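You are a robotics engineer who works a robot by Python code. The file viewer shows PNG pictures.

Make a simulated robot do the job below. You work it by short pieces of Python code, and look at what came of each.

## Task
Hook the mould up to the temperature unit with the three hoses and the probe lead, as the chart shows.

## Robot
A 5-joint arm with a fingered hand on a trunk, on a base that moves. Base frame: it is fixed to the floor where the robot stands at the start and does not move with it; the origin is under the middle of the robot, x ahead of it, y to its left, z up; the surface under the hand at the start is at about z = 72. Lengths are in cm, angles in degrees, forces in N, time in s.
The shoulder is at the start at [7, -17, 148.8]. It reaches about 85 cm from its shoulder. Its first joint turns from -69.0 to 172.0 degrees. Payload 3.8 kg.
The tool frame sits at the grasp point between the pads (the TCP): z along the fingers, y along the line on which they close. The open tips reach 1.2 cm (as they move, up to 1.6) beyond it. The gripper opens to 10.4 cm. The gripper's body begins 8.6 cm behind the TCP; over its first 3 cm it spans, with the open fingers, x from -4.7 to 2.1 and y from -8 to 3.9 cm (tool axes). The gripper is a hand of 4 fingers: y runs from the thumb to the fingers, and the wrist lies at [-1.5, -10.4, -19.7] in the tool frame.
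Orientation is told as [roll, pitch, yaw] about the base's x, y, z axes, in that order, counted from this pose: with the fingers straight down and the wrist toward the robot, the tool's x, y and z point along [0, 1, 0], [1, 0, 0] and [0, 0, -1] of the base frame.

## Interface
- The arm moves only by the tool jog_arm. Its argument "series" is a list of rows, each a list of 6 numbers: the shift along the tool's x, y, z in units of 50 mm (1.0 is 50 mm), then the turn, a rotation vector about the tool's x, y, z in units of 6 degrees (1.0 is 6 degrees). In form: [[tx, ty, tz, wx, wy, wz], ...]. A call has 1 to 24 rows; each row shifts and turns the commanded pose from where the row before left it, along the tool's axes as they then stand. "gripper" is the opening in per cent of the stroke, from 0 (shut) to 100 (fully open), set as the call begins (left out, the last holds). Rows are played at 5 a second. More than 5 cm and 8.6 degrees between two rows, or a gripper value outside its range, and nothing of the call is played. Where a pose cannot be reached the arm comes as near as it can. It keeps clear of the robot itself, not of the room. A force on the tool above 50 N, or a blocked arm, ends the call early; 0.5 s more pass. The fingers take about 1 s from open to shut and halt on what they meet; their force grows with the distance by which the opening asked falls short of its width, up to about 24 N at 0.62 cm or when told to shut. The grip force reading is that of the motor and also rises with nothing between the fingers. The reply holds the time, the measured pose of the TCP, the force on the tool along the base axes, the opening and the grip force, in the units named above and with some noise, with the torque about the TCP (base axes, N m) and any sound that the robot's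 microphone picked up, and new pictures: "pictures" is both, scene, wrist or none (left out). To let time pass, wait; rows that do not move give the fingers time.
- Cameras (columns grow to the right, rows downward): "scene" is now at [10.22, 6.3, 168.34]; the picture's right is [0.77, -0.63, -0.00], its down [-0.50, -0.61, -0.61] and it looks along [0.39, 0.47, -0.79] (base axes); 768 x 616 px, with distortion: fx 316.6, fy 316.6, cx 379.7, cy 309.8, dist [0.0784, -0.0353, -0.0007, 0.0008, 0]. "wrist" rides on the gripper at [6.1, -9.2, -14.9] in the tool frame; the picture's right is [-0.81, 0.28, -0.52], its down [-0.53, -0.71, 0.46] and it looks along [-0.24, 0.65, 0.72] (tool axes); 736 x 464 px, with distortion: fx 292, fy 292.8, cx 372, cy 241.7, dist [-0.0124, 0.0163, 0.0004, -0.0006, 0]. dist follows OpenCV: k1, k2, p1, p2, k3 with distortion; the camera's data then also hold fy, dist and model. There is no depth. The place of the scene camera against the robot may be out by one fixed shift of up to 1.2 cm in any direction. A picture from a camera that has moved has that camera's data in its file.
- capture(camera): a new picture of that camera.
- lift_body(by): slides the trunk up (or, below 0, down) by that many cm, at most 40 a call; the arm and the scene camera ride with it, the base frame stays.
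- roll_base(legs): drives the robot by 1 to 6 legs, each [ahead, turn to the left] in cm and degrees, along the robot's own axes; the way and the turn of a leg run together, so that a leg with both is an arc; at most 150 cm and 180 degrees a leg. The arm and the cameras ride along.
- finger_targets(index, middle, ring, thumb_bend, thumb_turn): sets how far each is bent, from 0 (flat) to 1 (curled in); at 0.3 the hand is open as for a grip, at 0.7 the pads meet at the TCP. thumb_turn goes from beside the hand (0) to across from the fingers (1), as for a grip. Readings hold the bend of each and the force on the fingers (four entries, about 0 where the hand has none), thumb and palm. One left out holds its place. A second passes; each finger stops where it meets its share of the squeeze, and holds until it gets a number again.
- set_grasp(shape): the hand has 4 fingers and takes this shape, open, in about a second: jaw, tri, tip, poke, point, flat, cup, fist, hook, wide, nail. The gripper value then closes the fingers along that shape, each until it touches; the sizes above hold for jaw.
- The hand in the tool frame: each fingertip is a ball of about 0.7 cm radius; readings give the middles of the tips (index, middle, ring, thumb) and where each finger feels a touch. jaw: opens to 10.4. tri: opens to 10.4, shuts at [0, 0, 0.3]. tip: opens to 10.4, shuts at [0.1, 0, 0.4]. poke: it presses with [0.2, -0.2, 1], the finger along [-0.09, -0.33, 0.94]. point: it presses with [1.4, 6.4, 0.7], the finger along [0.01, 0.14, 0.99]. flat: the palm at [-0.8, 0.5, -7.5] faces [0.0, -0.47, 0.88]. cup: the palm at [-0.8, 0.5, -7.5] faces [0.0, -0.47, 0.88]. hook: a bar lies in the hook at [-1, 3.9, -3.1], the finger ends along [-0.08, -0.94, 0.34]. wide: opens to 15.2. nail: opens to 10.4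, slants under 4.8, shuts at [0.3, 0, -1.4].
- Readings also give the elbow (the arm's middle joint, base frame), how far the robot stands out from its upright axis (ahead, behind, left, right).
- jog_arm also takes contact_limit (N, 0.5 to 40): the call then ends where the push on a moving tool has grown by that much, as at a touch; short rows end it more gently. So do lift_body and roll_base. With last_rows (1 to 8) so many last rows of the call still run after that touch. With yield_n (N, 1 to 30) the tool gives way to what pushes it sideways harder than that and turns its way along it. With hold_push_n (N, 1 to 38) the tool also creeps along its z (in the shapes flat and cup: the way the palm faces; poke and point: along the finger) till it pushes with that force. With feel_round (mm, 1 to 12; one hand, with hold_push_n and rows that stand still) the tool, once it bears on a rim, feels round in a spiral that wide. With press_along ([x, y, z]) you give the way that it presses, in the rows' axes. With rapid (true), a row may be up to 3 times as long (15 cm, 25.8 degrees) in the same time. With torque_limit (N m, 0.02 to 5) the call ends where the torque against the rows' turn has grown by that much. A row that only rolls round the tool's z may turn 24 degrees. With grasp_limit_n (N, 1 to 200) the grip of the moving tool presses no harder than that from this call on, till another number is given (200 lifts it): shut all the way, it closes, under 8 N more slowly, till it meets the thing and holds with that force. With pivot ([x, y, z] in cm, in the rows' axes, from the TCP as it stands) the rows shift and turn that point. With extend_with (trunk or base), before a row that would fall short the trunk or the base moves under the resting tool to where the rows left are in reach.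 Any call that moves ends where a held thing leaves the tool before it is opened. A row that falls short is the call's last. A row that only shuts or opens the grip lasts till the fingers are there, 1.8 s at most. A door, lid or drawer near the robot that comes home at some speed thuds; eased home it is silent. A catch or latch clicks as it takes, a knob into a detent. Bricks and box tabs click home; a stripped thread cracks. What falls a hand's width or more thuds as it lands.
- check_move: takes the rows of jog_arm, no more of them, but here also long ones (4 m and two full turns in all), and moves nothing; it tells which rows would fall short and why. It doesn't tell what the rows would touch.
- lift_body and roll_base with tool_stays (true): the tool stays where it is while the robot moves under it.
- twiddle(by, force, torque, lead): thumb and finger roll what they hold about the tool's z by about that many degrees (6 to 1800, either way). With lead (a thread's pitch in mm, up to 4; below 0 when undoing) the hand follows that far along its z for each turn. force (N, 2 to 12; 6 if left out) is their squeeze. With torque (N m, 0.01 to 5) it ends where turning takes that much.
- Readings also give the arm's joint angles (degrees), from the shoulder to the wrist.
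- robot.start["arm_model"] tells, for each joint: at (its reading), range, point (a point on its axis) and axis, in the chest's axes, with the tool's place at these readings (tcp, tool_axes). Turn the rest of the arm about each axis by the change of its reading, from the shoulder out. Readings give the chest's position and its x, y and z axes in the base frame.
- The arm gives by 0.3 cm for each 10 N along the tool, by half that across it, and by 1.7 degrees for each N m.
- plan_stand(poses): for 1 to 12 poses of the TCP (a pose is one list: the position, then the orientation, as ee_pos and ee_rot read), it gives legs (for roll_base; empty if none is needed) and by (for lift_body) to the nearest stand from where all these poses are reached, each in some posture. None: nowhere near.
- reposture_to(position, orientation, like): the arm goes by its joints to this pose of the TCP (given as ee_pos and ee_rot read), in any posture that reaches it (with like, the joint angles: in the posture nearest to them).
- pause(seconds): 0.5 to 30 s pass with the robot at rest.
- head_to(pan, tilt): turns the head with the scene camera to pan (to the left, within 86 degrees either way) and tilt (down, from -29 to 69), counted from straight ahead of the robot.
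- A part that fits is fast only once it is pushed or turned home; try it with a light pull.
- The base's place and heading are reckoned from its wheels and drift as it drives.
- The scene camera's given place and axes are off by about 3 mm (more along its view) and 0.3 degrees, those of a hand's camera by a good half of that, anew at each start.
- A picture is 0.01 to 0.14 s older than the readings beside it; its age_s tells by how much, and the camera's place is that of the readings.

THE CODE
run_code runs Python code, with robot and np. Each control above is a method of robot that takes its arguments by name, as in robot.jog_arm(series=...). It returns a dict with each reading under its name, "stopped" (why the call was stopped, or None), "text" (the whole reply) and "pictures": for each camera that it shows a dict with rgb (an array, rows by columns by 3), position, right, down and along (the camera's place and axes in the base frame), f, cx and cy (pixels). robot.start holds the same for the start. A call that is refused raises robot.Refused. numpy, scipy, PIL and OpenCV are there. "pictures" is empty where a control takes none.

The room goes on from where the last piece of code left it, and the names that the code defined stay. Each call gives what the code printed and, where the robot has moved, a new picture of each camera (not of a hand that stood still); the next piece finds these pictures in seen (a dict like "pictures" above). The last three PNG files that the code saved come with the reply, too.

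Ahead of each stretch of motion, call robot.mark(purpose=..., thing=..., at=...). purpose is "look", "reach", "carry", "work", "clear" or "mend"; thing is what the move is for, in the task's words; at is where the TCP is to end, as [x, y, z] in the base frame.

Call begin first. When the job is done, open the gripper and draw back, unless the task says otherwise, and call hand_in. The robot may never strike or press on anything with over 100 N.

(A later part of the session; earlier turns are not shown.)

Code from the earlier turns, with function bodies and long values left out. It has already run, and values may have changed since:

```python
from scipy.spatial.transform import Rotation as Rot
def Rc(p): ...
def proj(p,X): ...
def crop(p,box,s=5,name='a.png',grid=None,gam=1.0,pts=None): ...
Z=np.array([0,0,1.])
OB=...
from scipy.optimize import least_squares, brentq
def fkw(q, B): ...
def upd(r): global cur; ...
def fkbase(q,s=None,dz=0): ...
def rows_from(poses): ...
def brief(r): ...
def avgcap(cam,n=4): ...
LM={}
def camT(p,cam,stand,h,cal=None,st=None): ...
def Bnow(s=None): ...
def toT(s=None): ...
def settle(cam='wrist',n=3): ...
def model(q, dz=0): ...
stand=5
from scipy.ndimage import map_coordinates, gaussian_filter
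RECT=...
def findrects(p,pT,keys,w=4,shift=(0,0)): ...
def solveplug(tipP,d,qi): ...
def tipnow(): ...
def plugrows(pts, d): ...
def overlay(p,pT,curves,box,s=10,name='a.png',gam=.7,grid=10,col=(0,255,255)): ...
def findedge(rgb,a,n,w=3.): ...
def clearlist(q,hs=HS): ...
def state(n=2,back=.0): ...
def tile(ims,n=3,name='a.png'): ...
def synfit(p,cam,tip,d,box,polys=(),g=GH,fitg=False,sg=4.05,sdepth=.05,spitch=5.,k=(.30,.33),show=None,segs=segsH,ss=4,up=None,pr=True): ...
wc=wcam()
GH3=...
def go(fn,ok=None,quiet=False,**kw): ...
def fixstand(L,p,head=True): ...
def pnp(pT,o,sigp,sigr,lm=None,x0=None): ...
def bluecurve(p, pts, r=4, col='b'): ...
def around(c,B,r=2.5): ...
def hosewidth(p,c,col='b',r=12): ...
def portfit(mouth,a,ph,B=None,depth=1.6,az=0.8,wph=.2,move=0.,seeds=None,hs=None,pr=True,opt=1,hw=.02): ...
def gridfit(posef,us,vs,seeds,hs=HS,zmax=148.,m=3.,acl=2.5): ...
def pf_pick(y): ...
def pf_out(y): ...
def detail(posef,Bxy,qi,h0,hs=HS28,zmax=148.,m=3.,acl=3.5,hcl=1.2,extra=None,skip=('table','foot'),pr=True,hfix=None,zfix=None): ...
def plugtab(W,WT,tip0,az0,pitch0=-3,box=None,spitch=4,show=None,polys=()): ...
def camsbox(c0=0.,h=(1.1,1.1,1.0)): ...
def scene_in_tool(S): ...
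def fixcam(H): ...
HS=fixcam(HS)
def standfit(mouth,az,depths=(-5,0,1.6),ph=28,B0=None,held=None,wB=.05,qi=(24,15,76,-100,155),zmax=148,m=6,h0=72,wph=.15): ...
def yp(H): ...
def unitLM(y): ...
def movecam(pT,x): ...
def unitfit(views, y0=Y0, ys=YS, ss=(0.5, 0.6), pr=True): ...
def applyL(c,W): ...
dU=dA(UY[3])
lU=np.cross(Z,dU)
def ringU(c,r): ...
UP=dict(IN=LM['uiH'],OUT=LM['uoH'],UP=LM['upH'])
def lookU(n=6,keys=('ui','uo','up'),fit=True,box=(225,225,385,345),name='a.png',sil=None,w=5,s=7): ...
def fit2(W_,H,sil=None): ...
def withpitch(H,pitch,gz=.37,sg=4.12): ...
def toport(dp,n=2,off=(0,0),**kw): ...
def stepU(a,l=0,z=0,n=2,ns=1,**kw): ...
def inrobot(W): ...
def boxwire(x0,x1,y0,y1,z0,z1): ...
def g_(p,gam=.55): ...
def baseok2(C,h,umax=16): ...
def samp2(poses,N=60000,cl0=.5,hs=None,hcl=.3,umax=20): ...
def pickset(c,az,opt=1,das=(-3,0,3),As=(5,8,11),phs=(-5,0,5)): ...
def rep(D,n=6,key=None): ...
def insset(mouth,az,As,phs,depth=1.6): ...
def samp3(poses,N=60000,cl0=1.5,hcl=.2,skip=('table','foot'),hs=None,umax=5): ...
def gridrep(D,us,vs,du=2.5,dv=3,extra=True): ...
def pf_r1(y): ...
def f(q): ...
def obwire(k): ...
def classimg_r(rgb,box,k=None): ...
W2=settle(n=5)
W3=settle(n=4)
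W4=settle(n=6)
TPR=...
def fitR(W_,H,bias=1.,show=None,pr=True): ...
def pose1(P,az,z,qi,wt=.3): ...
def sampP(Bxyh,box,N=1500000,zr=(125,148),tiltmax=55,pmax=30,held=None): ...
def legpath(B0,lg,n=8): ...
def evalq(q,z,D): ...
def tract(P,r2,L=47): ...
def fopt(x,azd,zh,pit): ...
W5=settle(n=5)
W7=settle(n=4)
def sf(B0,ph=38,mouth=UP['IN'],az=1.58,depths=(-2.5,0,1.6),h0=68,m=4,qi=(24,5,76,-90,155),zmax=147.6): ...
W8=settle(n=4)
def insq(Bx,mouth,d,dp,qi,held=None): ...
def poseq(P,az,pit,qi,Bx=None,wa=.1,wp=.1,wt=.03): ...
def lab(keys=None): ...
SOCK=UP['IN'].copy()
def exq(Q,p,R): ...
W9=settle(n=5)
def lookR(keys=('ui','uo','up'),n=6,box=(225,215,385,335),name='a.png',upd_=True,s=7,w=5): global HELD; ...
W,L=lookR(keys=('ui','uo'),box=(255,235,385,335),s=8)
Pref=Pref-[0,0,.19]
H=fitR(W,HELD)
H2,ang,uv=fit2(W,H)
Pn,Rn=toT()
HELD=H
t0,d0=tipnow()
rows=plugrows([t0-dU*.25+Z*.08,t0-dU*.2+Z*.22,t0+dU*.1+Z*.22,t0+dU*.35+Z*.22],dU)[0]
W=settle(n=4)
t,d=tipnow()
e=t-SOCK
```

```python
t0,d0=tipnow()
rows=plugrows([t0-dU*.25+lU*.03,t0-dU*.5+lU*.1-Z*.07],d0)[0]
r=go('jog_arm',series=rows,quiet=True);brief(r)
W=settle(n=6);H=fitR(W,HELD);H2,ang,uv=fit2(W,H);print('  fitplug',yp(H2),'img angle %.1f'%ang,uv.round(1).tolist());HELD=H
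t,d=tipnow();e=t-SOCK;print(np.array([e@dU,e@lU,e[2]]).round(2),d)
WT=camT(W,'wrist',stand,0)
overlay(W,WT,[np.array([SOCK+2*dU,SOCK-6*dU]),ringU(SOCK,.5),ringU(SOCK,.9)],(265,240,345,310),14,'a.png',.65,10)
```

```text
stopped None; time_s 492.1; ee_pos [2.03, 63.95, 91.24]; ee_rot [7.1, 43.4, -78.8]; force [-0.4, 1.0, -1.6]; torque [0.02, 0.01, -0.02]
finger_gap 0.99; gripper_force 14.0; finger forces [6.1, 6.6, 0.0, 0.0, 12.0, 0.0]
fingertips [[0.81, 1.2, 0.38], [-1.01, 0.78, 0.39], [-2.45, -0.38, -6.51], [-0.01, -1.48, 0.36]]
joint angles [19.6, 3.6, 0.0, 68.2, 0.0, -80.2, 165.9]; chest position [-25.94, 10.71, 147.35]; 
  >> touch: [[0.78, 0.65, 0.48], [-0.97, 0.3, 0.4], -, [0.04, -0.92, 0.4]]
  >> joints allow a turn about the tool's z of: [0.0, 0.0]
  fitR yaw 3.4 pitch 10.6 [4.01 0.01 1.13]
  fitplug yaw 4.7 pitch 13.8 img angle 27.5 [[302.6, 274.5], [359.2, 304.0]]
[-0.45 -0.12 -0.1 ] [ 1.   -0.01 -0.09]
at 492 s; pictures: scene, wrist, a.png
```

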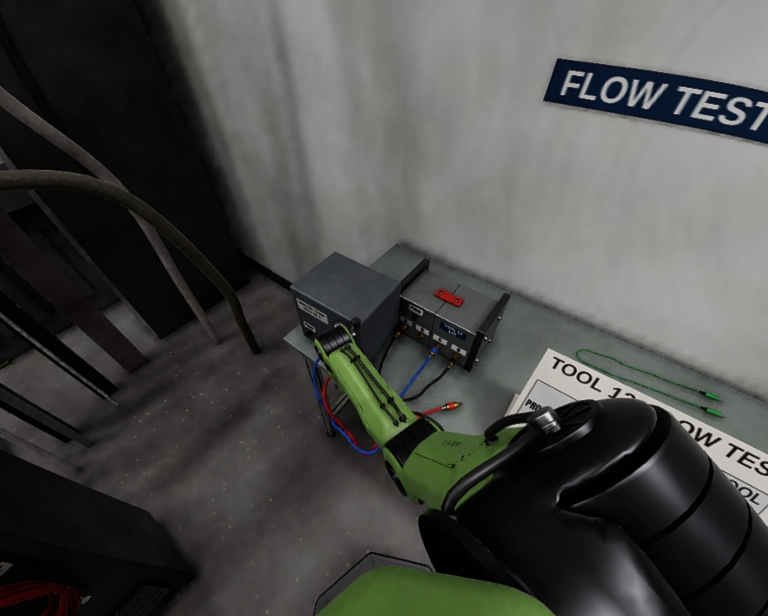

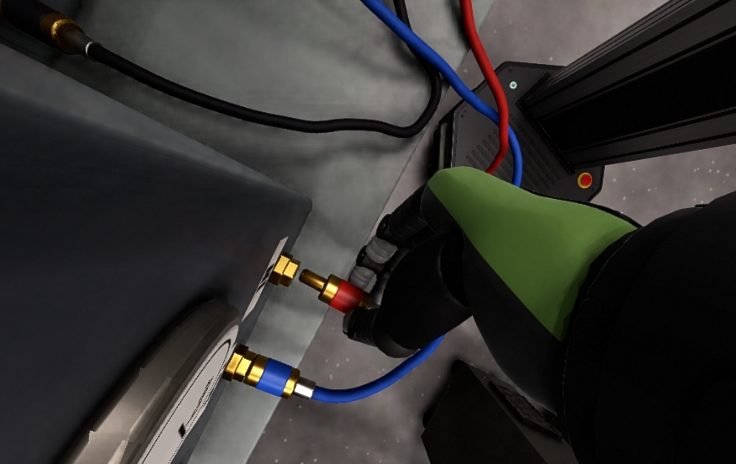

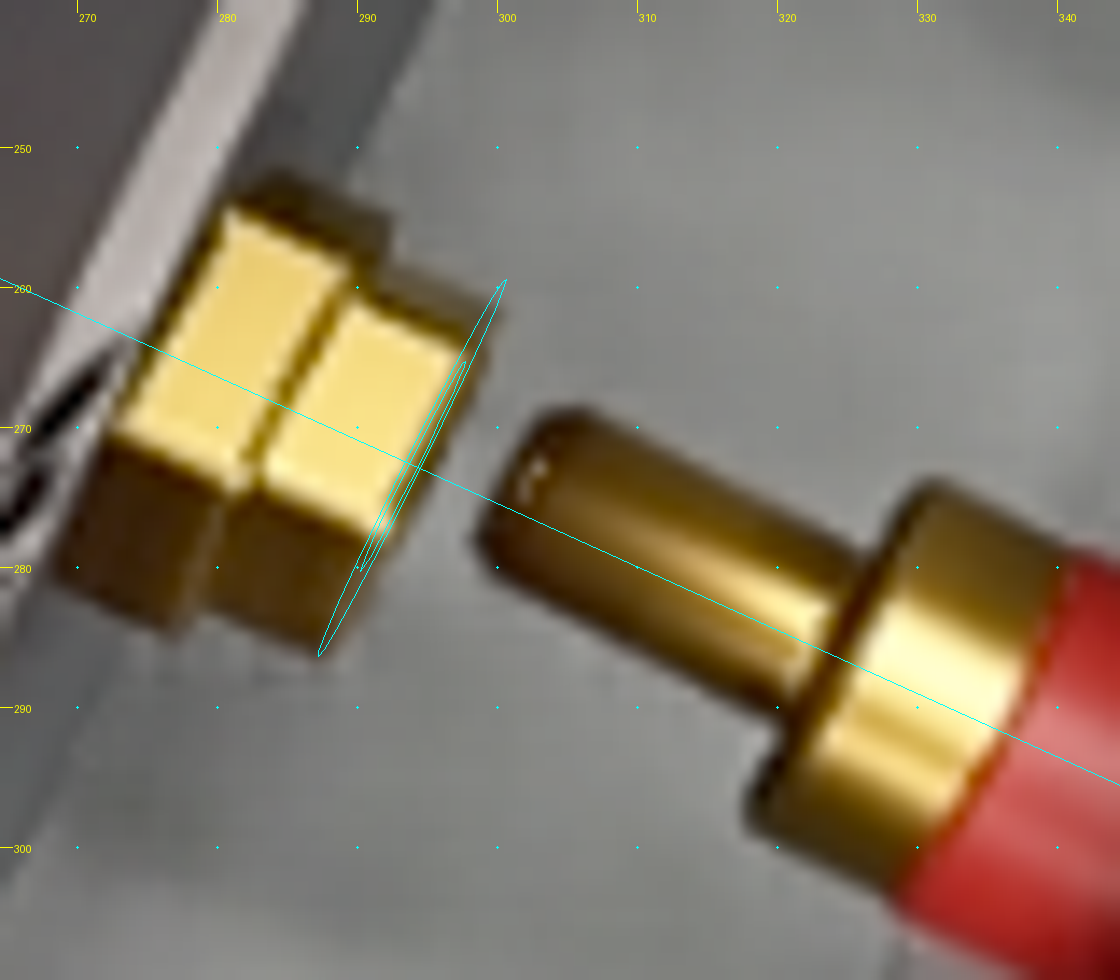

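```python
t0,d0=tipnow()
rows=plugrows([t0+dU*.07+lU*.08+Z*.08,t0+dU*.15+lU*.16+Z*.16],dU)[0]
r=go('jog_arm',series=rows,quiet=True,contact_limit=3,ok='');brief(r)
def look2(box=(265,240,345,310)):
    global HELD,W
    W=settle(n=6);H=fitR(W,HELD);H2,ang,uv=fit2(W,H);print('  fitplug',yp(H2),'img angle %.1f'%ang,uv.round(1).tolist());HELD=H
    t,d=tipnow();e=t-SOCK;print(np.array([e@dU,e@lU,e[2]]).round(2),'yaw %.1f pitch %.1f'%(np.degrees(d@lU),np.degrees(d[2])),'TCP',toT()[0].round(2))
    WT=camT(W,'wrist',stand,0)
    overlay(W,WT,[np.array([SOCK+2*dU,SOCK-6*dU]),ringU(SOCK,.5),ringU(SOCK,.9)],box,14,'a.png',.65,10)
look2()
```

```text
Traceback (most recent call last):
  File "code401", line 3, in <module>
    r=go('jog_arm',series=rows,quiet=True,contact_limit=3,ok='');brief(r)
  File "code223", line 2, in go
    r=upd(getattr(robot,fn)(**kw))
          ~~~~~~~~~~~~~~~~~^^^^^^
Refused: row 1 steps farther than a row can; nothing moved
at 492 s; pictures: scene, wrist
```

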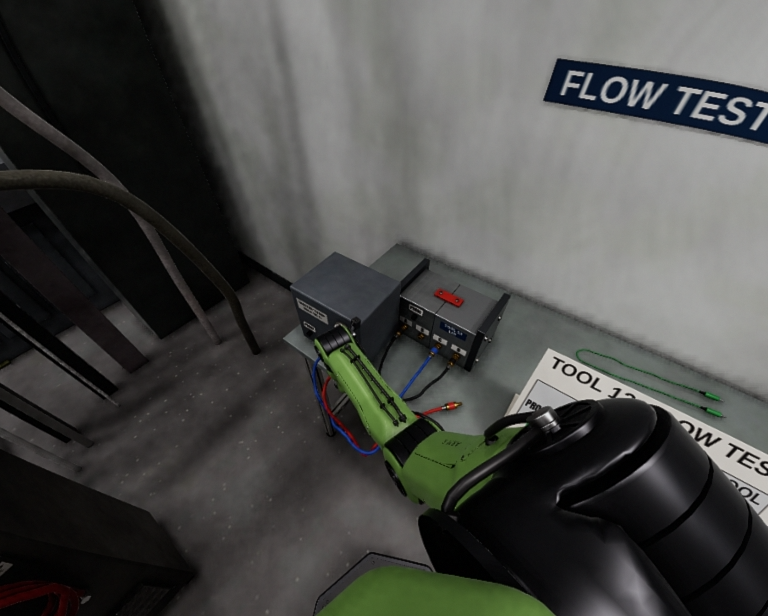

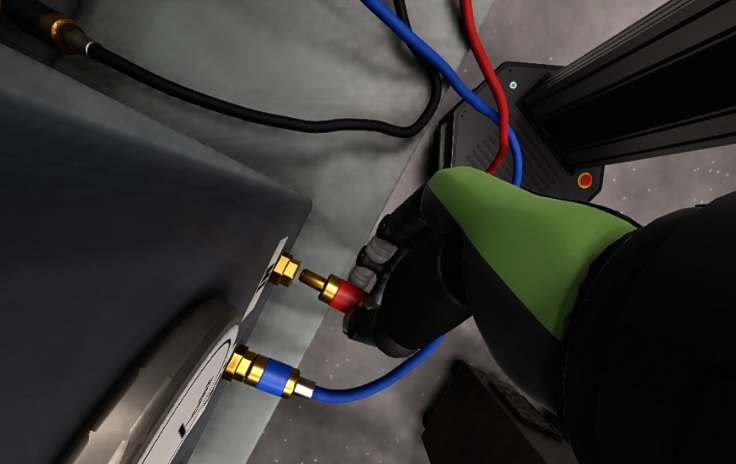

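```python
t0,d0=tipnow()
for fr in (0,.5,.7,1):
    d=d0+(dU-d0)*fr;d/=np.linalg.norm(d)
    for dp in (.15,2.05):
        q,e_,ph=solveplug(t0+dU*dp+lU*.16+Z*.16,d,cur.q);print(fr,dp,q.round(1),'phi %.0f'%ph,clearlist(q))
```

```text
0 0.15 [ 20.1   3.7  67.8 -80.5 165.8] phi 44 {'unit': (0.14, 51)}
0 2.05 [ 24.3   5.1  61.8 -82.4 164.4] phi 40 {'unit': (-0.36, 51), 'gauge': (1.9, 37), 'nutIN': (0.95, 0)}
0.5 0.15 [ 15.4   3.8  72.3 -73.4 165.8] phi 50 {'unit': (1.2, 51)}
0.5 2.05 [ 19.4   5.2  67.4 -76.6 164.5] phi 46 {'unit': (-0.62, 51), 'gauge': (2.36, 37), 'nutIN': (0.89, 0)}
0.7 0.15 [ 13.7   3.9  73.6 -70.4 165.6] phi 53 {'unit': (1.83, 51)}
0.7 2.05 [ 17.7   5.3  69.  -74.  164.5] phi 48 {'unit': (-0.23, 51), 'nutIN': (0.86, 0)}
1 0.15 [ 11.5   4.   74.9 -65.8 165.3] phi 56 {}
1 2.05 [ 15.3   5.4  71.  -69.9 164.3] phi 51 {'unit': (0.68, 51), 'nutIN': (0.82, 0)}
at 492 s; pictures: none, as the robot has not moved
```

```python
c_,h_,R_=OB['unit']
def camrel(P,R): 
    X=(HS[-2:,:3]@R.T+P-c_)@R_;return np.c_[-h_[0]-X[:,0],X[:,2]-h_[2],X[:,1]+h_[1]].round(2).tolist()   # before the face, above the top, left of the right side
print('now',camrel(*toT()))
for fr in (0,.5,1,1.3):
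    d=d0+(dU-d0)*fr;d/=np.linalg.norm(d)
    for dp in (2.05,2.5):
        q,e_,ph=solveplug(t0+dU*dp+lU*.16+Z*.16,d,cur.q);print(fr,dp,q.round(1),'phi %.0f'%ph,camrel(*model(q)))
B=Bnow()
for dB in ([0,0,0,0],[0,0,0,3],[0,0,0,6],[0,0,-10,0],[0,0,-14,0]):
    q,ph,ac,c,e=insq(B+dB,UP['IN'],dU,2.0,[22,4,75,-85,160]);print(dB,q.round(0),'phi %.0f'%ph,camrel(*fkw(q,B+dB)[:2]))
S=avgcap('scene',5);crop(S,(310,300,370,360),14,'a.png',10,.7)
```

```text
now [[1.7, 1.53, -0.29], [1.28, 2.85, -0.45]]
0 2.05 [ 24.3   5.1  61.8 -82.4 164.4] phi 40 [[-0.43, 1.96, 1.23], [-0.85, 3.28, 1.17]]
0 2.5 [ 25.3   5.4  60.3 -82.6 164. ] phi 39 [[-0.89, 2.0, 1.5], [-1.32, 3.33, 1.46]]
0.5 2.05 [ 19.4   5.2  67.4 -76.6 164.5] phi 46 [[0.39, 1.51, -0.7], [0.03, 2.84, -0.89]]
0.5 2.5 [ 20.4   5.5  66.1 -77.1 164.2] phi 45 [[-0.07, 1.59, -0.4], [-0.43, 2.92, -0.57]]
1 2.05 [ 15.3   5.4  71.  -69.9 164.3] phi 51 [[1.09, 0.87, -2.48], [0.78, 2.2, -2.79]]
1 2.5 [ 16.2   5.7  70.  -70.7 164.1] phi 50 [[0.64, 0.99, -2.17], [0.33, 2.32, -2.46]]
1.3 2.05 [ 13.2   5.5  72.4 -65.7 164.1] phi 54 [[1.44, 0.43, -3.45], [1.17, 1.74, -3.83]]
1.3 2.5 [ 14.1   5.8  71.5 -66.6 163.8] phi 53 [[1.0, 0.57, -3.14], [0.72, 1.88, -3.5]]
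[0, 0, 0, 0] [ 16.   6.  70. -71. 164.] phi 50 [[0.69, 0.91, -2.29], [0.38, 2.24, -2.59]]
[0, 0, 0, 3] [ 17.   8.  69. -76. 166.] phi 45 [[0.69, 1.44, -0.66], [0.38, 2.79, -0.84]]
[0, 0, 0, 6] [ 19.  10.  67. -82. 167.] phi 39 [[0.69, 1.86, 1.26], [0.38, 3.22, 1.22]]
[0, 0, -10, 0] [ 18.   6.  88. -93. 163.] phi 48 [[0.69, 1.19, -1.51], [0.38, 2.53, -1.75]]
[0, 0, -14, 0] [  20.    7.   94. -101.  163.] phi 47 [[0.69, 1.27, -1.25], [0.38, 2.61, -1.47]]
at 492 s; pictures: a.png
```

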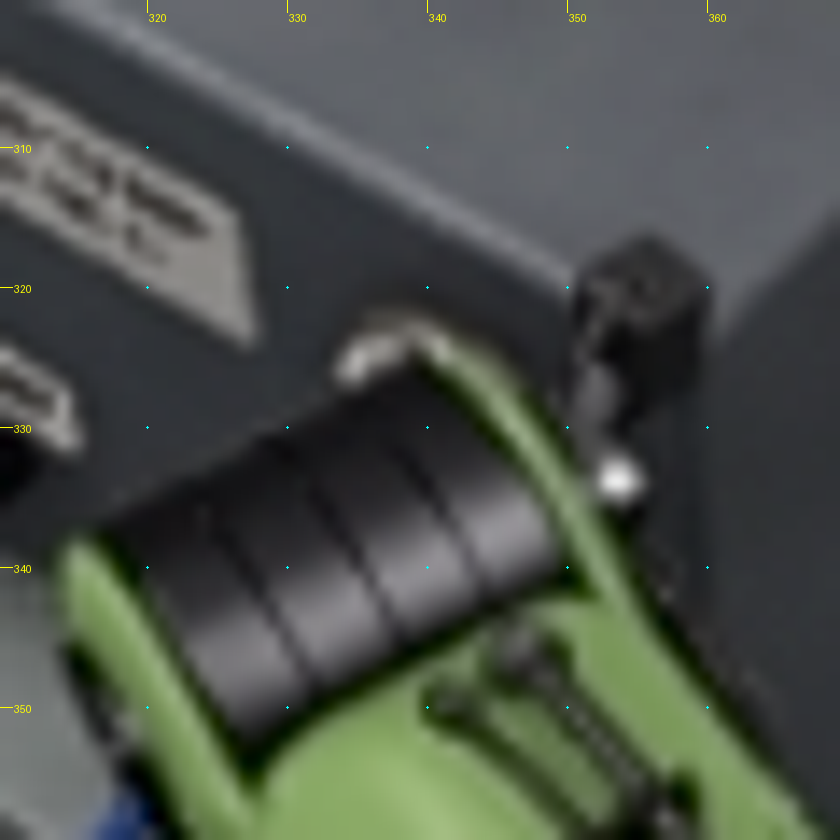

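```python
def alignrows(v,d1,n=3):
    t0,d0=tipnow();qs=[cur.q]
    for k in range(1,n+1):
        d=d0+(d1-d0)*k/n;d/=np.linalg.norm(d);q,e,ph=solveplug(t0+np.array(v)*k/n,d,qs[-1]);assert e<.02;qs.append(q)
    print('phi %.0f'%ph,q.round(0));return rows_from([fkbase(q) for q in qs])
t0,d0=tipnow();d1=d0+(dU-d0)*.85;d1/=np.linalg.norm(d1)
r=go('jog_arm',series=alignrows(lU*.16+Z*.16,d1,4),quiet=True);brief(r)
def look2(box=(265,240,345,310)):
    global HELD,W
    W=settle(n=6);H=fitR(W,HELD);H2,ang,uv=fit2(W,H);print('  fitplug',yp(H2),'img angle %.1f'%ang,uv.round(1).tolist());HELD=H
    t,d=tipnow();e=t-SOCK;print(np.array([e@dU,e@lU,e[2]]).round(2),'yaw %.1f pitch %.1f'%(np.degrees(d@lU),np.degrees(d[2])),'TCP',toT()[0].round(2))
    WT=camT(W,'wrist',stand,0)
    overlay(W,WT,[np.array([SOCK+2*dU,SOCK-6*dU]),ringU(SOCK,.5),ringU(SOCK,.9)],box,14,'a.png',.65,10)
look2()
```

```text
phi 55 [ 12.   4.  75. -68. 166.]
stopped None; time_s 493.4; ee_pos [2.11, 64.0, 90.94]; ee_rot [14.2, 54.0, -71.7]; force [0.0, 1.3, 0.0]; torque [-0.03, -0.01, 0.02]
finger_gap 0.99; gripper_force 14.1; finger forces [6.1, 6.6, 0.0, 0.0, 12.0, 0.0]
fingertips [[0.81, 1.2, 0.38], [-1.01, 0.78, 0.39], [-2.45, -0.38, -6.51], [-0.01, -1.48, 0.36]]
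joint angles [12.3, 3.8, 0.0, 74.5, 0.0, -67.4, 165.4]; chest position [-25.9, 10.71, 147.35]; 
  >> touch: [[0.73, 0.7, 0.4], [-0.87, 0.33, 0.35], -, [-0.05, -1.0, 0.41]]
  >> joints allow a turn about the tool's z of: [0.0, 0.0]
  fitR yaw 4.0 pitch 11.4 [4.02 0.04 1.18]
  fitplug yaw 4.8 pitch 13.4 img angle 27.8 [[302.0, 274.0], [358.5, 303.9]]
[-0.31  0.28  0.03] yaw 0.1 pitch -1.5 TCP [15.72 63.44 90.99]
at 493 s; pictures: scene, wrist, a.png
```

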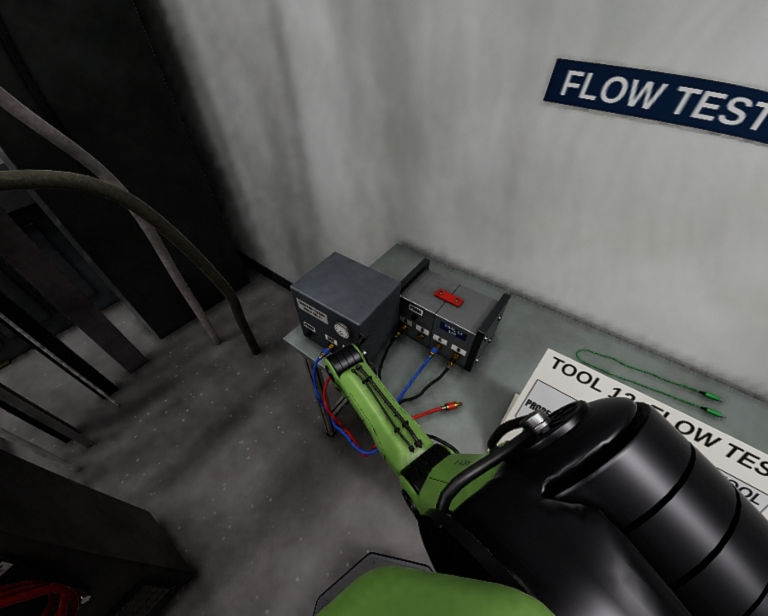

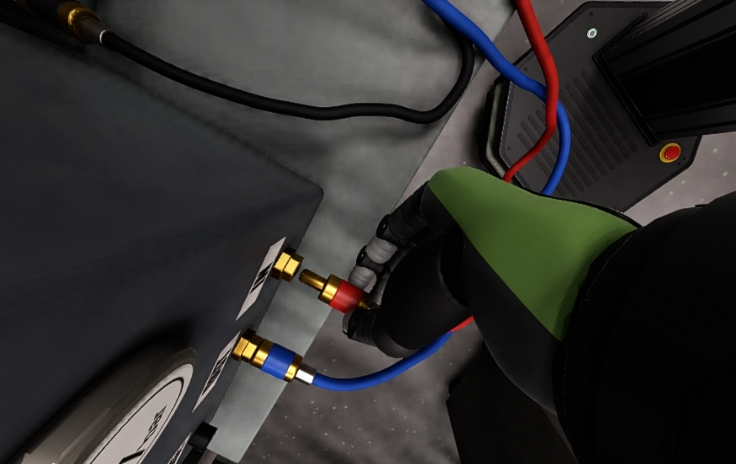

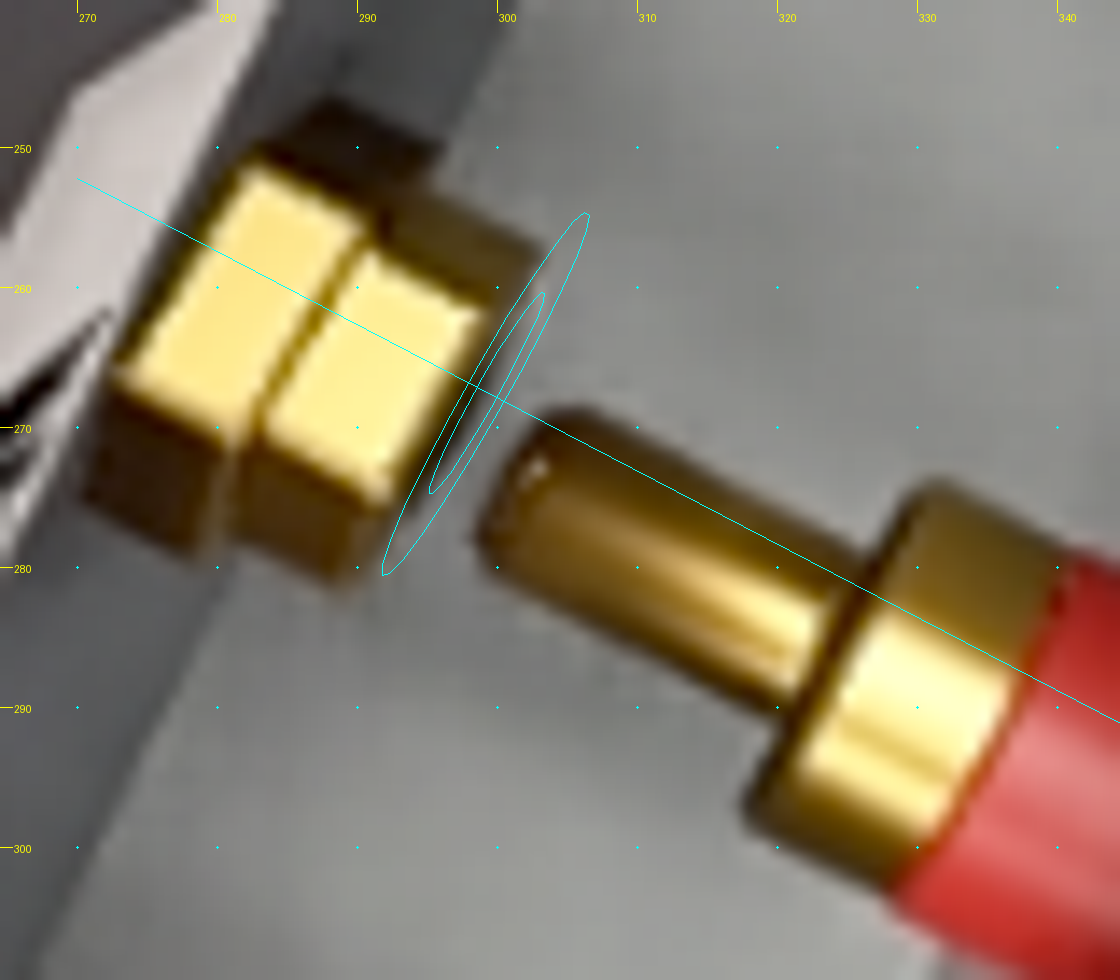

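```python
WT=camT(W,'wrist',stand,0)
o=findrects(W,WT,('ui','uo'),4,shift=(-2.5,1.5));print(o)
for sp,sr in ((.3,.15),(1,.3),(1,1)):
    q_,x,rms=pnp(WT,o,sp,sr);print(x.round(2),'rms %.2f'%rms)
q_,x,rms=pnp(WT,o,.3,.2);R=Rc(q_)@Rc(wc).T;P=q_['position']-R@wc['position'];print('TCP',P.round(2))
for gz in (.37,.5):
    for p_ in (9,11.4,13.4):
        H=withpitch(HELD,p_,gz);e=P+R@H['tip']-SOCK;print(gz,p_,np.array([e@dU,e@lU,e[2]]).round(2))
overlay(W,q_,lab(['ui','uo'])+[np.array([SOCK+2*dU,SOCK-6*dU]),ringU(SOCK,.5),ringU(SOCK,.9)],(180,225,345,425),6,'a.png',.65,10)
```

```text
{'uiTL': (234.33, 321.82), 'uiTR': (269.6, 246.59), 'uiBR': (286.22, 235.14), 'uiBL': (254.94, 300.27), 'uoTL': (190.33, 414.54), 'uoTR': (218.76, 353.63), 'uoBR': (241.38, 328.2), 'uoBL': (215.94, 382.01)}
[-0.01 -0.23 -0.33  0.65 -0.04  0.13] rms 0.77
[ 0.03 -0.32 -0.51  1.22 -0.05  0.32] rms 0.60
[ 0.09 -0.4  -0.69  1.8  -0.04  0.56] rms 0.55
TCP [15.71 63.41 90.71]
0.37 9 [-0.33  0.18 -0.06]
0.37 11.4 [-0.32  0.27 -0.24]
0.37 13.4 [-0.3   0.34 -0.38]
0.5 9 [-0.32  0.25 -0.2 ]
0.5 11.4 [-0.3   0.34 -0.38]
0.5 13.4 [-0.29  0.41 -0.53]
at 493 s; pictures: a.png
```

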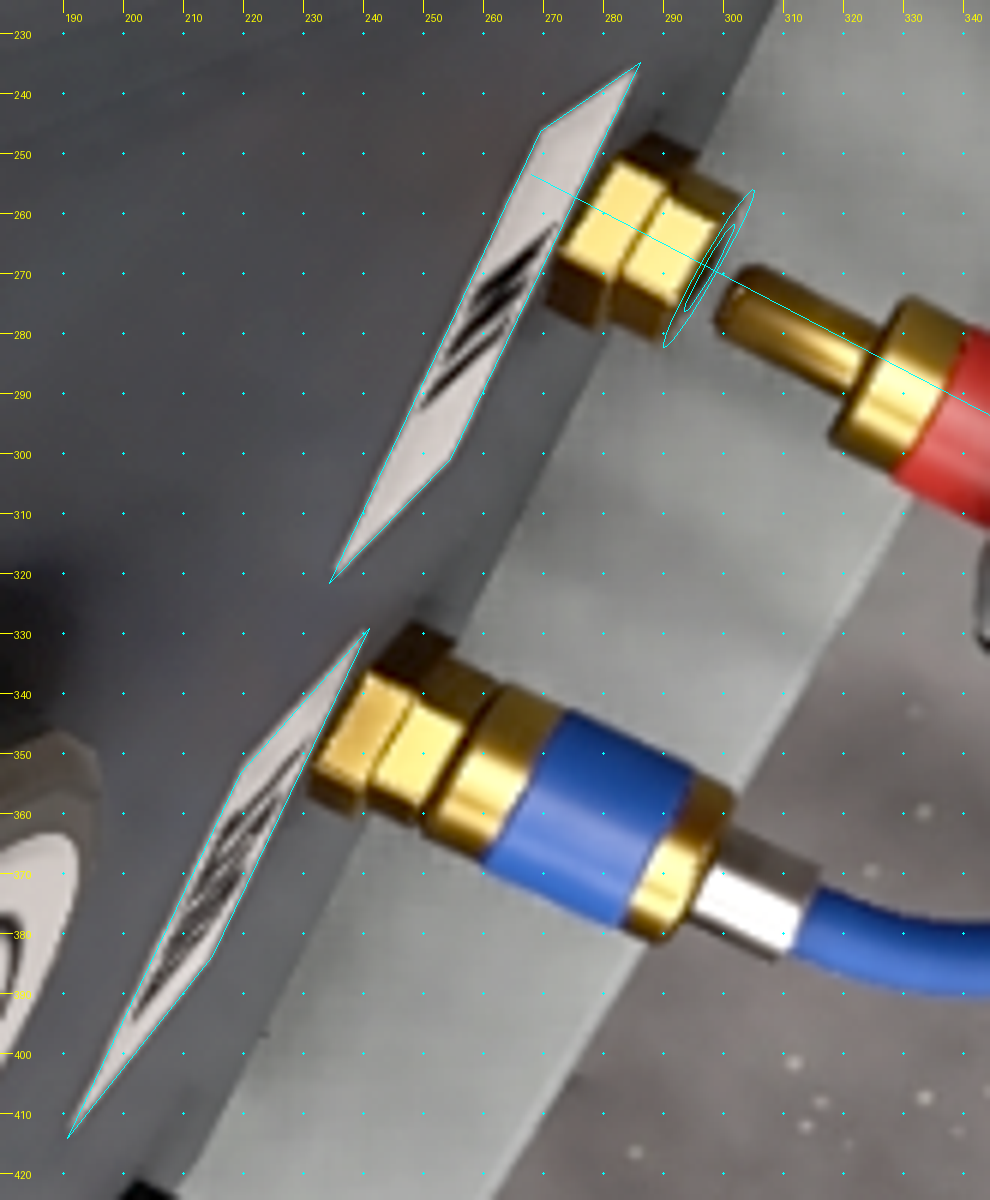

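```python
def edgefit(p,pT,keys,x0=None,sigp=.5,sigr=.15,pr=True,ws=(2.5,1.5,1.2)):
    def cam(x):
        R=Rot.from_rotvec(np.radians(x[3:6])).as_matrix()@Rc(pT);q=dict(pT);q.update(position=pT['position']+x[:3],right=R[:,0],down=R[:,1],along=R[:,2]);return q
    A=[];Bv=[];Cn=[]
    for k in keys:
        c=np.array([LM[n] for n in RECT[k][0]])
        for i in range(4):
            a,b=c[i],c[(i+1)%4];n=max(5,int(np.linalg.norm(np.diff(proj(pT,[a,b]),axis=0))/2))
            for s in np.linspace(.14,.86,n): A.append(a+(b-a)*s);Bv.append(a+(b-a)*(s+.01));Cn.append(c.mean(0))
    A,Bv,Cn=map(np.array,(A,Bv,Cn));x=np.zeros(7) if x0 is None else np.r_[x0[:6],0]
    for w in ws:
        q=cam(x);a=proj(q,A);t=proj(q,Bv)-a;t/=np.linalg.norm(t,axis=1)[:,None];n=np.c_[-t[:,1],t[:,0]];n*=np.sign(((a-proj(q,Cn))*n).sum(1))[:,None]
        ok=(a[:,0]>4)&(a[:,0]<731)&(a[:,1]>4)&(a[:,1]<459);uv,st=findedge(p['rgb'],a,n,w);wt=np.clip(st/40,0,1)*ok
        f=lambda x:np.r_[(((uv-proj(cam(x),A))*n).sum(1)-x[6])*wt/.3,x[:3]/sigp*3,x[3:6]/sigr*3,x[6]/.2]
        s=least_squares(f,x,loss='cauchy');x=s.x
    q=cam(x);R=Rc(q)@Rc(wc).T;P=q['position']-R@wc['position'];q['P']=P;q['R']=R;P0=pT['position']-(Rc(pT)@Rc(wc).T)@wc['position']
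    if pr: print('edgefit',x.round(2),'med %.2f'%(.3*np.median(abs(s.fun[:len(A)][ok]))),'TCP shift',(P-P0).round(2),'TCP',P.round(2))
    return q,x
for sr in (.1,.3): q_,x=edgefit(W,WT,('ui','uo'),x0=[0,-.05,-.1,0,0,0],sigr=sr)
WT9=camT(W9,'wrist',stand,0)
for ks in (('ui','uo'),('ui','uo','up')):
  for sr in (.1,.3): edgefit(W9,WT9,ks,x0=[0,-.1,.15,0,0,0],sigr=sr)
```

```text
edgefit [-0.05 -0.19 -0.   -0.    0.02  0.1  -0.01] med 0.10 TCP shift [-0.07 -0.19 -0.  ] TCP [15.65 63.25 90.99]
edgefit [-0.01 -0.18  0.01 -0.03  0.15  0.11  0.02] med 0.08 TCP shift [-0.07 -0.2   0.01] TCP [15.64 63.24 91.  ]
edgefit [-0.06 -0.04  0.13 -0.01  0.03  0.02 -0.05] med 0.08 TCP shift [-0.08 -0.04  0.13] TCP [11.82 63.81 91.45]
edgefit [-0.03 -0.04  0.15 -0.03  0.19  0.03 -0.01] med 0.07 TCP shift [-0.08 -0.05  0.16] TCP [11.81 63.8  91.48]
edgefit [-0.06 -0.04  0.12  0.    0.02  0.05 -0.07] med 0.08 TCP shift [-0.07 -0.04  0.12] TCP [11.82 63.81 91.44]
edgefit [-0.03 -0.05  0.1   0.05  0.11  0.07 -0.05] med 0.08 TCP shift [-0.07 -0.04  0.12] TCP [11.82 63.81 91.44]
at 493 s; pictures: none, as the robot has not moved
```

```python
q_,x=edgefit(W,WT,('ui','uo'),x0=[0,-.15,0,0,0,0],sigr=.1);fixstand(q_,W,False)
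t0,d0=tipnow()
r=go('jog_arm',series=alignrows(dU*.2-lU*.12+Z*.04,d0,2),quiet=True);brief(r)
def look3(keys=('ui','uo'),box=(265,240,345,310),fit=None):
    global HELD,W,L
    W=settle(n=6);H=(fit or fitR)(W,HELD);HELD=H
    WT=camT(W,'wrist',stand,0);L,x=edgefit(W,WT,keys,sigr=.1,sigp=.3)
    t=L['P']+L['R']@H['tip'];d=L['R']@H['d'];e=t-SOCK;ry=t-L['position'];ry/=np.linalg.norm(ry);e1=np.cross(dU,ry);e1/=np.linalg.norm(e1)
    print('tip',np.array([e@dU,e@lU,e[2]]).round(2),'across the view %.2f'%(e@e1),e1.round(2),'yaw %.1f pitch %.1f'%(np.degrees(d@lU),np.degrees(d[2])))
    overlay(W,L,[np.array([SOCK+2*dU,SOCK-6*dU]),ringU(SOCK,.5),ringU(SOCK,.9)]+lab(keys),box,14,'a.png',.65,10)
look3()
```

```text
edgefit [-0.05 -0.19 -0.   -0.    0.02  0.1  -0.01] med 0.09 TCP shift [-0.07 -0.19 -0.  ] TCP [15.65 63.25 90.99]
stand moved [-0.07 -0.19 -0.  ] turn 0.00
phi 54 [ 13.   4.  74. -68. 165.]
stopped None; time_s 494.0; ee_pos [2.14, 63.99, 90.93]; ee_rot [14.0, 53.2, -72.0]; force [-0.1, -0.2, 0.0]; torque [0.0, 0.02, 0.01]
finger_gap 0.99; gripper_force 14.2; finger forces [6.0, 6.5, 0.0, 0.1, 12.1, 0.0]
fingertips [[0.81, 1.2, 0.38], [-1.01, 0.78, 0.39], [-2.45, -0.38, -6.51], [-0.01, -1.48, 0.36]]
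joint angles [12.7, 3.9, 0.0, 74.2, 0.0, -68.4, 165.3]; chest position [-25.9, 10.75, 147.35]; 
  >> touch: [[0.81, 0.71, 0.57], [-0.93, 0.37, 0.41], -, [-0.04, -0.98, 0.46]]
  >> joints allow a turn about the tool's z of: [0.0, 0.0]
  fitR yaw 5.5 pitch 14.1 [3.94 0.15 1.37]
edgefit [ 0.01  0.1   0.02 -0.    0.    0.03  0.01] med 0.08 TCP shift [0.01 0.1  0.02] TCP [15.8  63.19 91.03]
tip [-0.27  0.13 -0.16] across the view 0.05 [-0.03  0.91  0.42] yaw 1.4 pitch -4.6
at 494 s; pictures: scene, wrist, a.png
```

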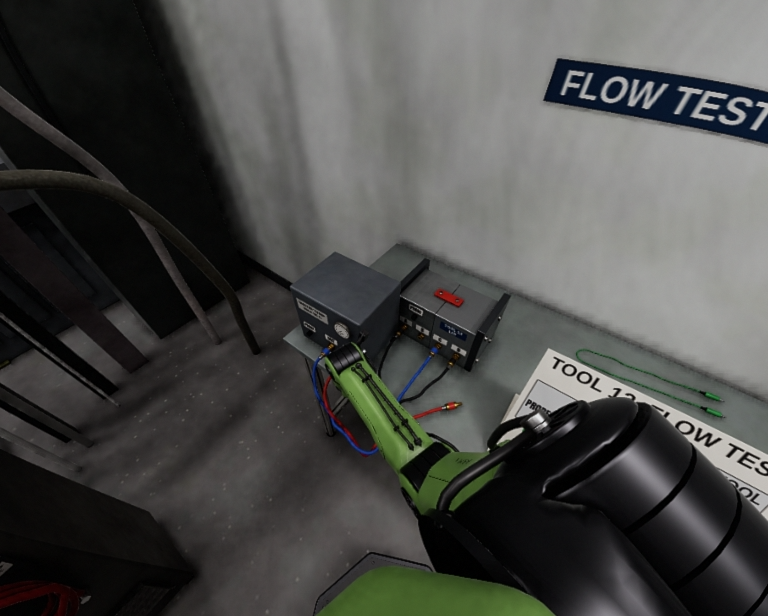

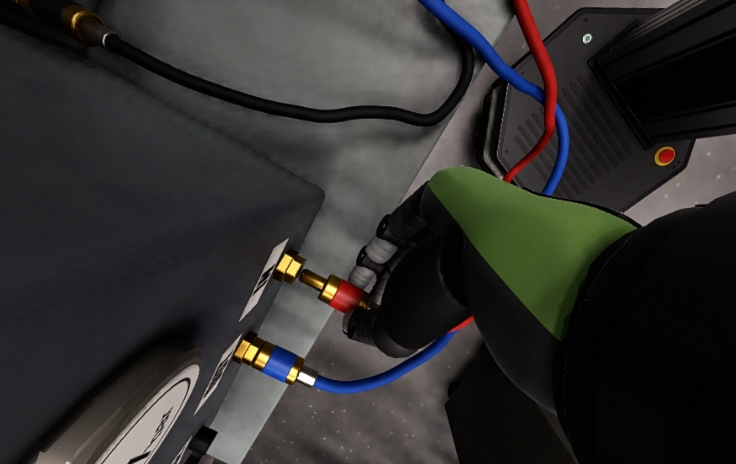

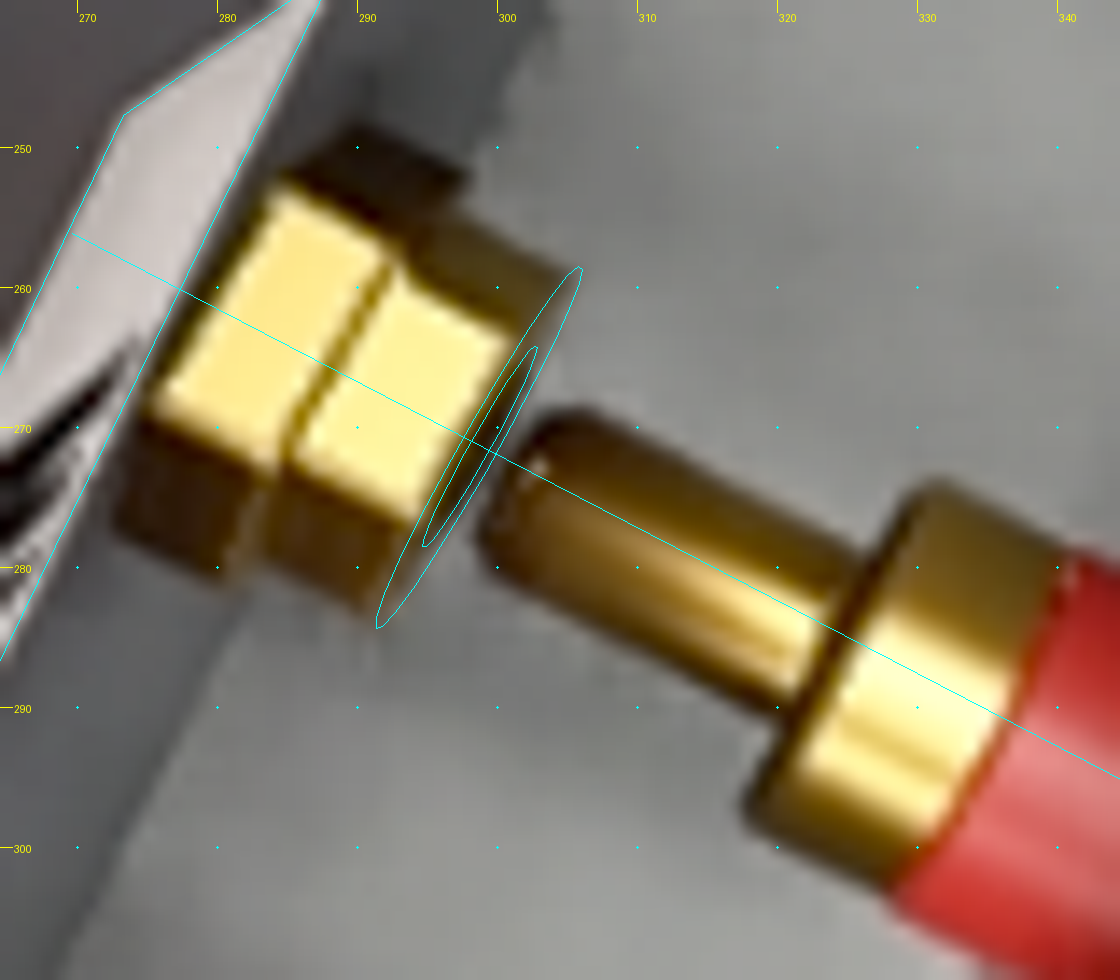

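```python
NUTM=[(280,250),(313,250),(304,267),(297,280),(290,296),(280,296)]
def fitR(W_,H,bias=1.,show=None,pr=True,mask=True):
    t,d=H['tip'],H['d']
    for i in range(2): t,d,_=synfit(W_,wc,t,d,(288,258,380,322),[TPR]+([NUTM] if mask else []),g=GH3,sg=4.12,sdepth=.02,spitch=20,pr=False,show=show)
    p=np.degrees(np.arctan2(d[2],d[0]));Hn=withpitch(dict(tip=t,d=d,opt=1),p+bias)
    if pr: print('  fitR',yp(Hn),Hn['tip'].round(2))
    return Hn
sh=[]
for W_ in (W2,W4,W9,W): H=fitR(W_,HELD,show=sh);print('     ',yp(fit2(W_,H)[0]))
tile(sh[3::6]+sh[4::6]+sh[5::6],4,'a.png').resize((1472,768)).save('a.png')
```

```text
fitR yaw -0.8 pitch 7.7 [ 4.12 -0.14  0.93]
      yaw 2.0 pitch 13.2
  fitR yaw 1.0 pitch 8.9 [ 4.09 -0.02  1.01]
      yaw 2.9 pitch 12.2
  fitR yaw -1.2 pitch 7.1 [ 4.07 -0.29  0.88]
      yaw 0.1 pitch 10.3
  fitR yaw 5.6 pitch 14.1 [3.93 0.15 1.37]
      yaw 5.0 pitch 13.6
at 494 s; pictures: a.png
```

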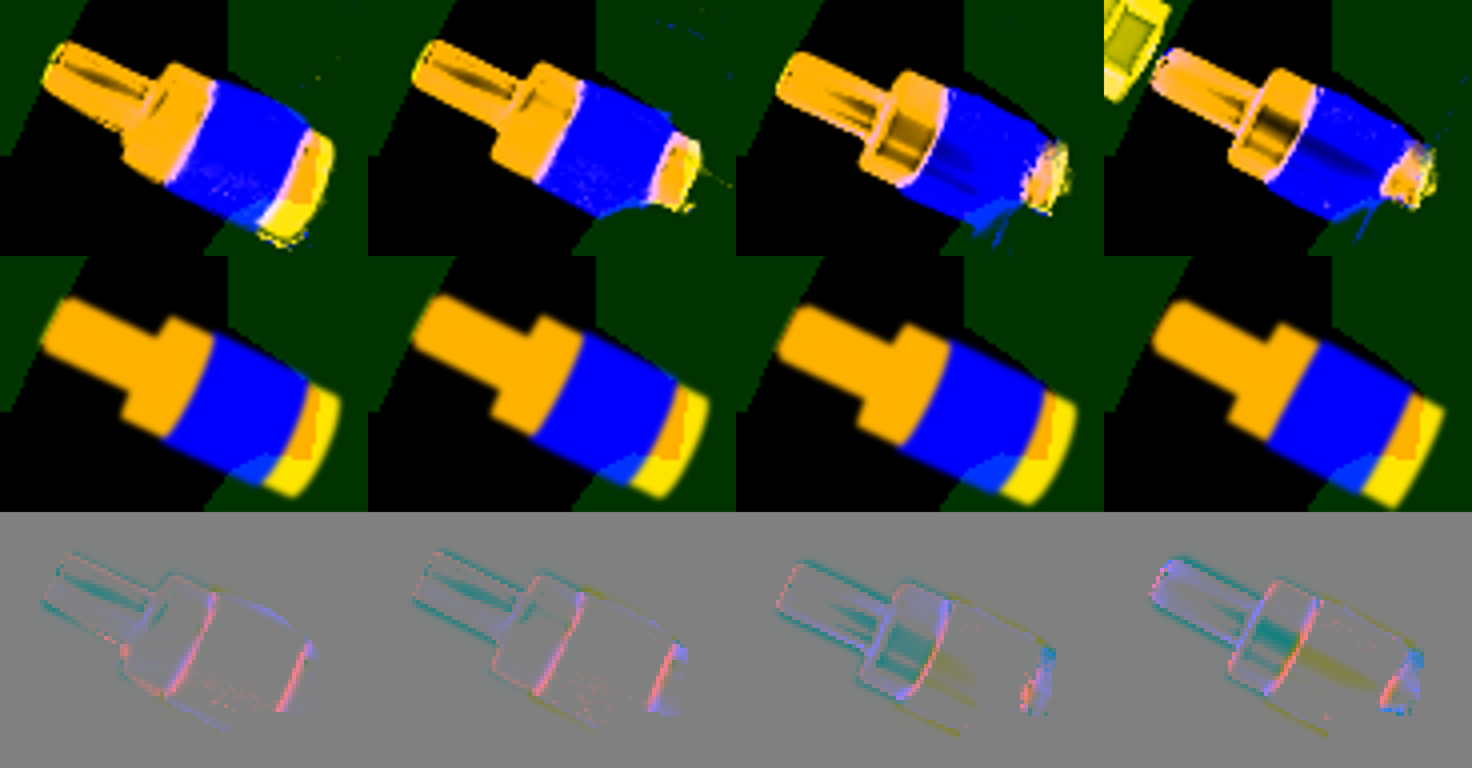

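```python
def ringfit(p,H,s=2.3,r=.9,tr=(-58,58),cam=None,lin=1.,pr=False,half=2.6):
    cam=cam or wc;rgb=(p['rgb'].astype(float)/255)**lin
    def pts(tip,d,ss,ts):
        c=tip-d*ss;v=cam['position']-c;v-=d*(v@d);v/=np.linalg.norm(v);w=np.cross(d,v)
        return c+r*(np.outer(np.cos(ts),v)+np.outer(np.sin(ts),w))
    ts=np.arcsin(np.linspace(np.sin(np.radians(tr[0])),np.sin(np.radians(tr[1])),25));X=pts(H['tip'],H['d'],s,ts)
    a=proj(cam,X);n=proj(cam,X-H['d']*.1)-a;sc=np.linalg.norm(n,axis=1)/.1;n/=np.linalg.norm(n,axis=1)[:,None];off=np.zeros(len(a))
    for it in range(3):
        o=np.linspace(-half,half,27);P=a[:,None]+n[:,None]*(o[None]+off[:,None])[...,None]
        I=np.stack([map_coordinates(rgb[...,k],[P[...,1],P[...,0]],order=3,mode='nearest') for k in range(3)],-1)
        c0=I[:,:3].mean(1);c1=I[:,-3:].mean(1);dv=c1-c0;f=np.einsum('nok,nk->no',I-c0[:,None],dv)/(dv*dv).sum(1)[:,None]
        off+=np.clip((.5-f.mean(1))*2*half*27/26,-1.5,1.5)
    y=off/sc;A=np.c_[np.ones(len(ts)),r*np.sin(ts),r*np.cos(ts)];s_=least_squares(lambda x:(A@x-y)/.02,np.zeros(3),loss='soft_l1').x
    if pr: print(np.round(off,2))
    return np.degrees(s_[2]),np.degrees(s_[1]),np.std(A@s_-y)*15
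for nm,W_ in (('table',W2),('closed',W3),('lift',W4),('high',W5),('W7',W7),('W8',W8),('W9',W9),('now',W)):
    H=withpitch(fit2(W_,HELD)[0],8.,.37)
    print(nm,[np.round(ringfit(W_,H,lin=l),2).tolist() for l in (1,2.2)],np.round(ringfit(W_,H,s=3.9,tr=(-25,58),half=2.2),2))
```

```text
table [[-0.73, 0.59, 0.17], [-3.36, 0.78, 0.31]] [1.69 2.05 0.26]
closed [[-1.42, 1.35, 0.15], [-2.18, 1.72, 0.25]] [0.67 1.82 0.38]
lift [[-1.12, -0.22, 0.22], [-2.97, 0.01, 0.37]] [0.29 1.19 0.31]
high [[2.64, 0.27, 0.11], [5.23, 1.33, 0.23]] [2.37 0.43 0.18]
W7 [[2.33, 0.43, 0.17], [1.9, -0.44, 0.28]] [2.03 0.55 0.12]
W8 [[7.01, 1.53, 0.24], [5.79, 1.47, 0.25]] [ 2.28 -0.41  0.16]
W9 [[-1.21, 0.55, 0.34], [-5.07, 0.63, 0.49]] [21.9   4.55  0.82]
now [[-6.31, 0.06, 0.33], [-11.31, 0.61, 0.58]] [22.8   7.23  1.04]
at 494 s; pictures: none, as the robot has not moved
```

```python
HELD=withpitch(fit2(W,HELD)[0],12.,.42);fixstand(L,W,False)
t0,d0=tipnow();e=t0-SOCK;print(np.array([e@dU,e@lU,e[2]]).round(2),d0)
Pref,Rref=toT()
rows=plugrows([t0+dU*.12-lU*.06+Z*.05,t0+dU*.35-lU*.06+Z*.05,t0+dU*.65-lU*.06+Z*.05],d0)[0]
r=go('jog_arm',series=rows,contact_limit=3,quiet=True,ok='');F,M=state(2)
def look4(keys=('ui','uo'),box=(265,240,345,310)):
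    global W,L
    W=settle(n=6);H,ang,uv=fit2(W,HELD);print('  fitplug',yp(H),'img angle %.1f'%ang,uv.round(1).tolist())
    WT=camT(W,'wrist',stand,0);L,x=edgefit(W,WT,keys,sigr=.1,sigp=.3)
    t=L['P']+L['R']@HELD['tip'];d=L['R']@HELD['d'];e=t-SOCK;ry=t-L['position'];ry/=np.linalg.norm(ry);e1=np.cross(dU,ry);e1/=np.linalg.norm(e1)
    print('tip',np.array([e@dU,e@lU,e[2]]).round(2),'across the view %.2f'%(e@e1),'yaw %.1f pitch %.1f'%(np.degrees(d@lU),np.degrees(d[2])))
    overlay(W,L,[np.array([SOCK+2*dU,SOCK-6*dU]),ringU(SOCK,.9)]+lab(keys),box,14,'a.png',.65,10)
look4()
```

```text
stand moved [0.01 0.1  0.02] turn 0.00
[-0.24  0.08 -0.04] [ 1.    0.04 -0.04]
[jog_arm] stopped stopped in row 3: the force on the tool changed by as much as was asked; the commanded pose now lies on the row's line, as far along as the tool got; time_s 495.3; ee_pos [2.38, 63.84, 90.98]; ee_rot [13.7, 52.3, -72.1]; force [-1.3, 0.2, -0.9]; torque [0.02, -0.01, -0.01]
finger_gap 0.95; gripper_force 14.3; finger forces [6.2, 6.9, 0.0, 0.0, 12.2, 0.0]
fingertips [[0.8, 1.06, 0.48], [-1.01, 0.78, 0.39], [-2.45, -0.38, -6.51], [-0.01, -1.48, 0.36]]
joint angles [13.1, 4.1, 0.0, 73.9, 0.0, -69.4, 165.1]; chest position [-25.96, 10.71, 147.35]; 
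  >> touch: [[0.8, 0.67, 0.62], [-0.89, 0.38, 0.38], -, [-0.03, -1.01, 0.39]]
  >> joints allow a turn about the tool's z of: [0.0, 0.0]
  >> stopped in row 3: the force on the tool changed by as much as was asked; the commanded pose now lies on the row's line, as far along as the tool got
F [-1.4 -0.2 -0.4] M [-0.02 -0.04  0.01] dTCP [ 0.07 -0.24 -0.05] rot [-0.9 -0.  -0.1] 
   tips [[0.8, 1.06, 0.48], [-1.01, 0.78, 0.39], [-0.01, -1.48, 0.36]] ff [ 6.4  6.9  0.1  0.  12.3  0. ] touch [[0.75, 0.67, 0.59], [-0.94, 0.39, 0.45], None, [-0.14, -1.03, 0.45]]
  fitplug yaw 5.2 pitch 17.2 img angle 26.3 [[302.7, 276.8], [359.3, 304.8]]
edgefit [-0.03 -0.01  0.   -0.    0.01  0.06 -0.02] med 0.08 TCP shift [-0.04 -0.02  0.  ] TCP [15.98 63.04 91.  ]
tip [-0.07 -0.09 -0.08] across the view -0.11 yaw 0.6 pitch -2.2
at 496 s; pictures: scene, wrist, a.png
```

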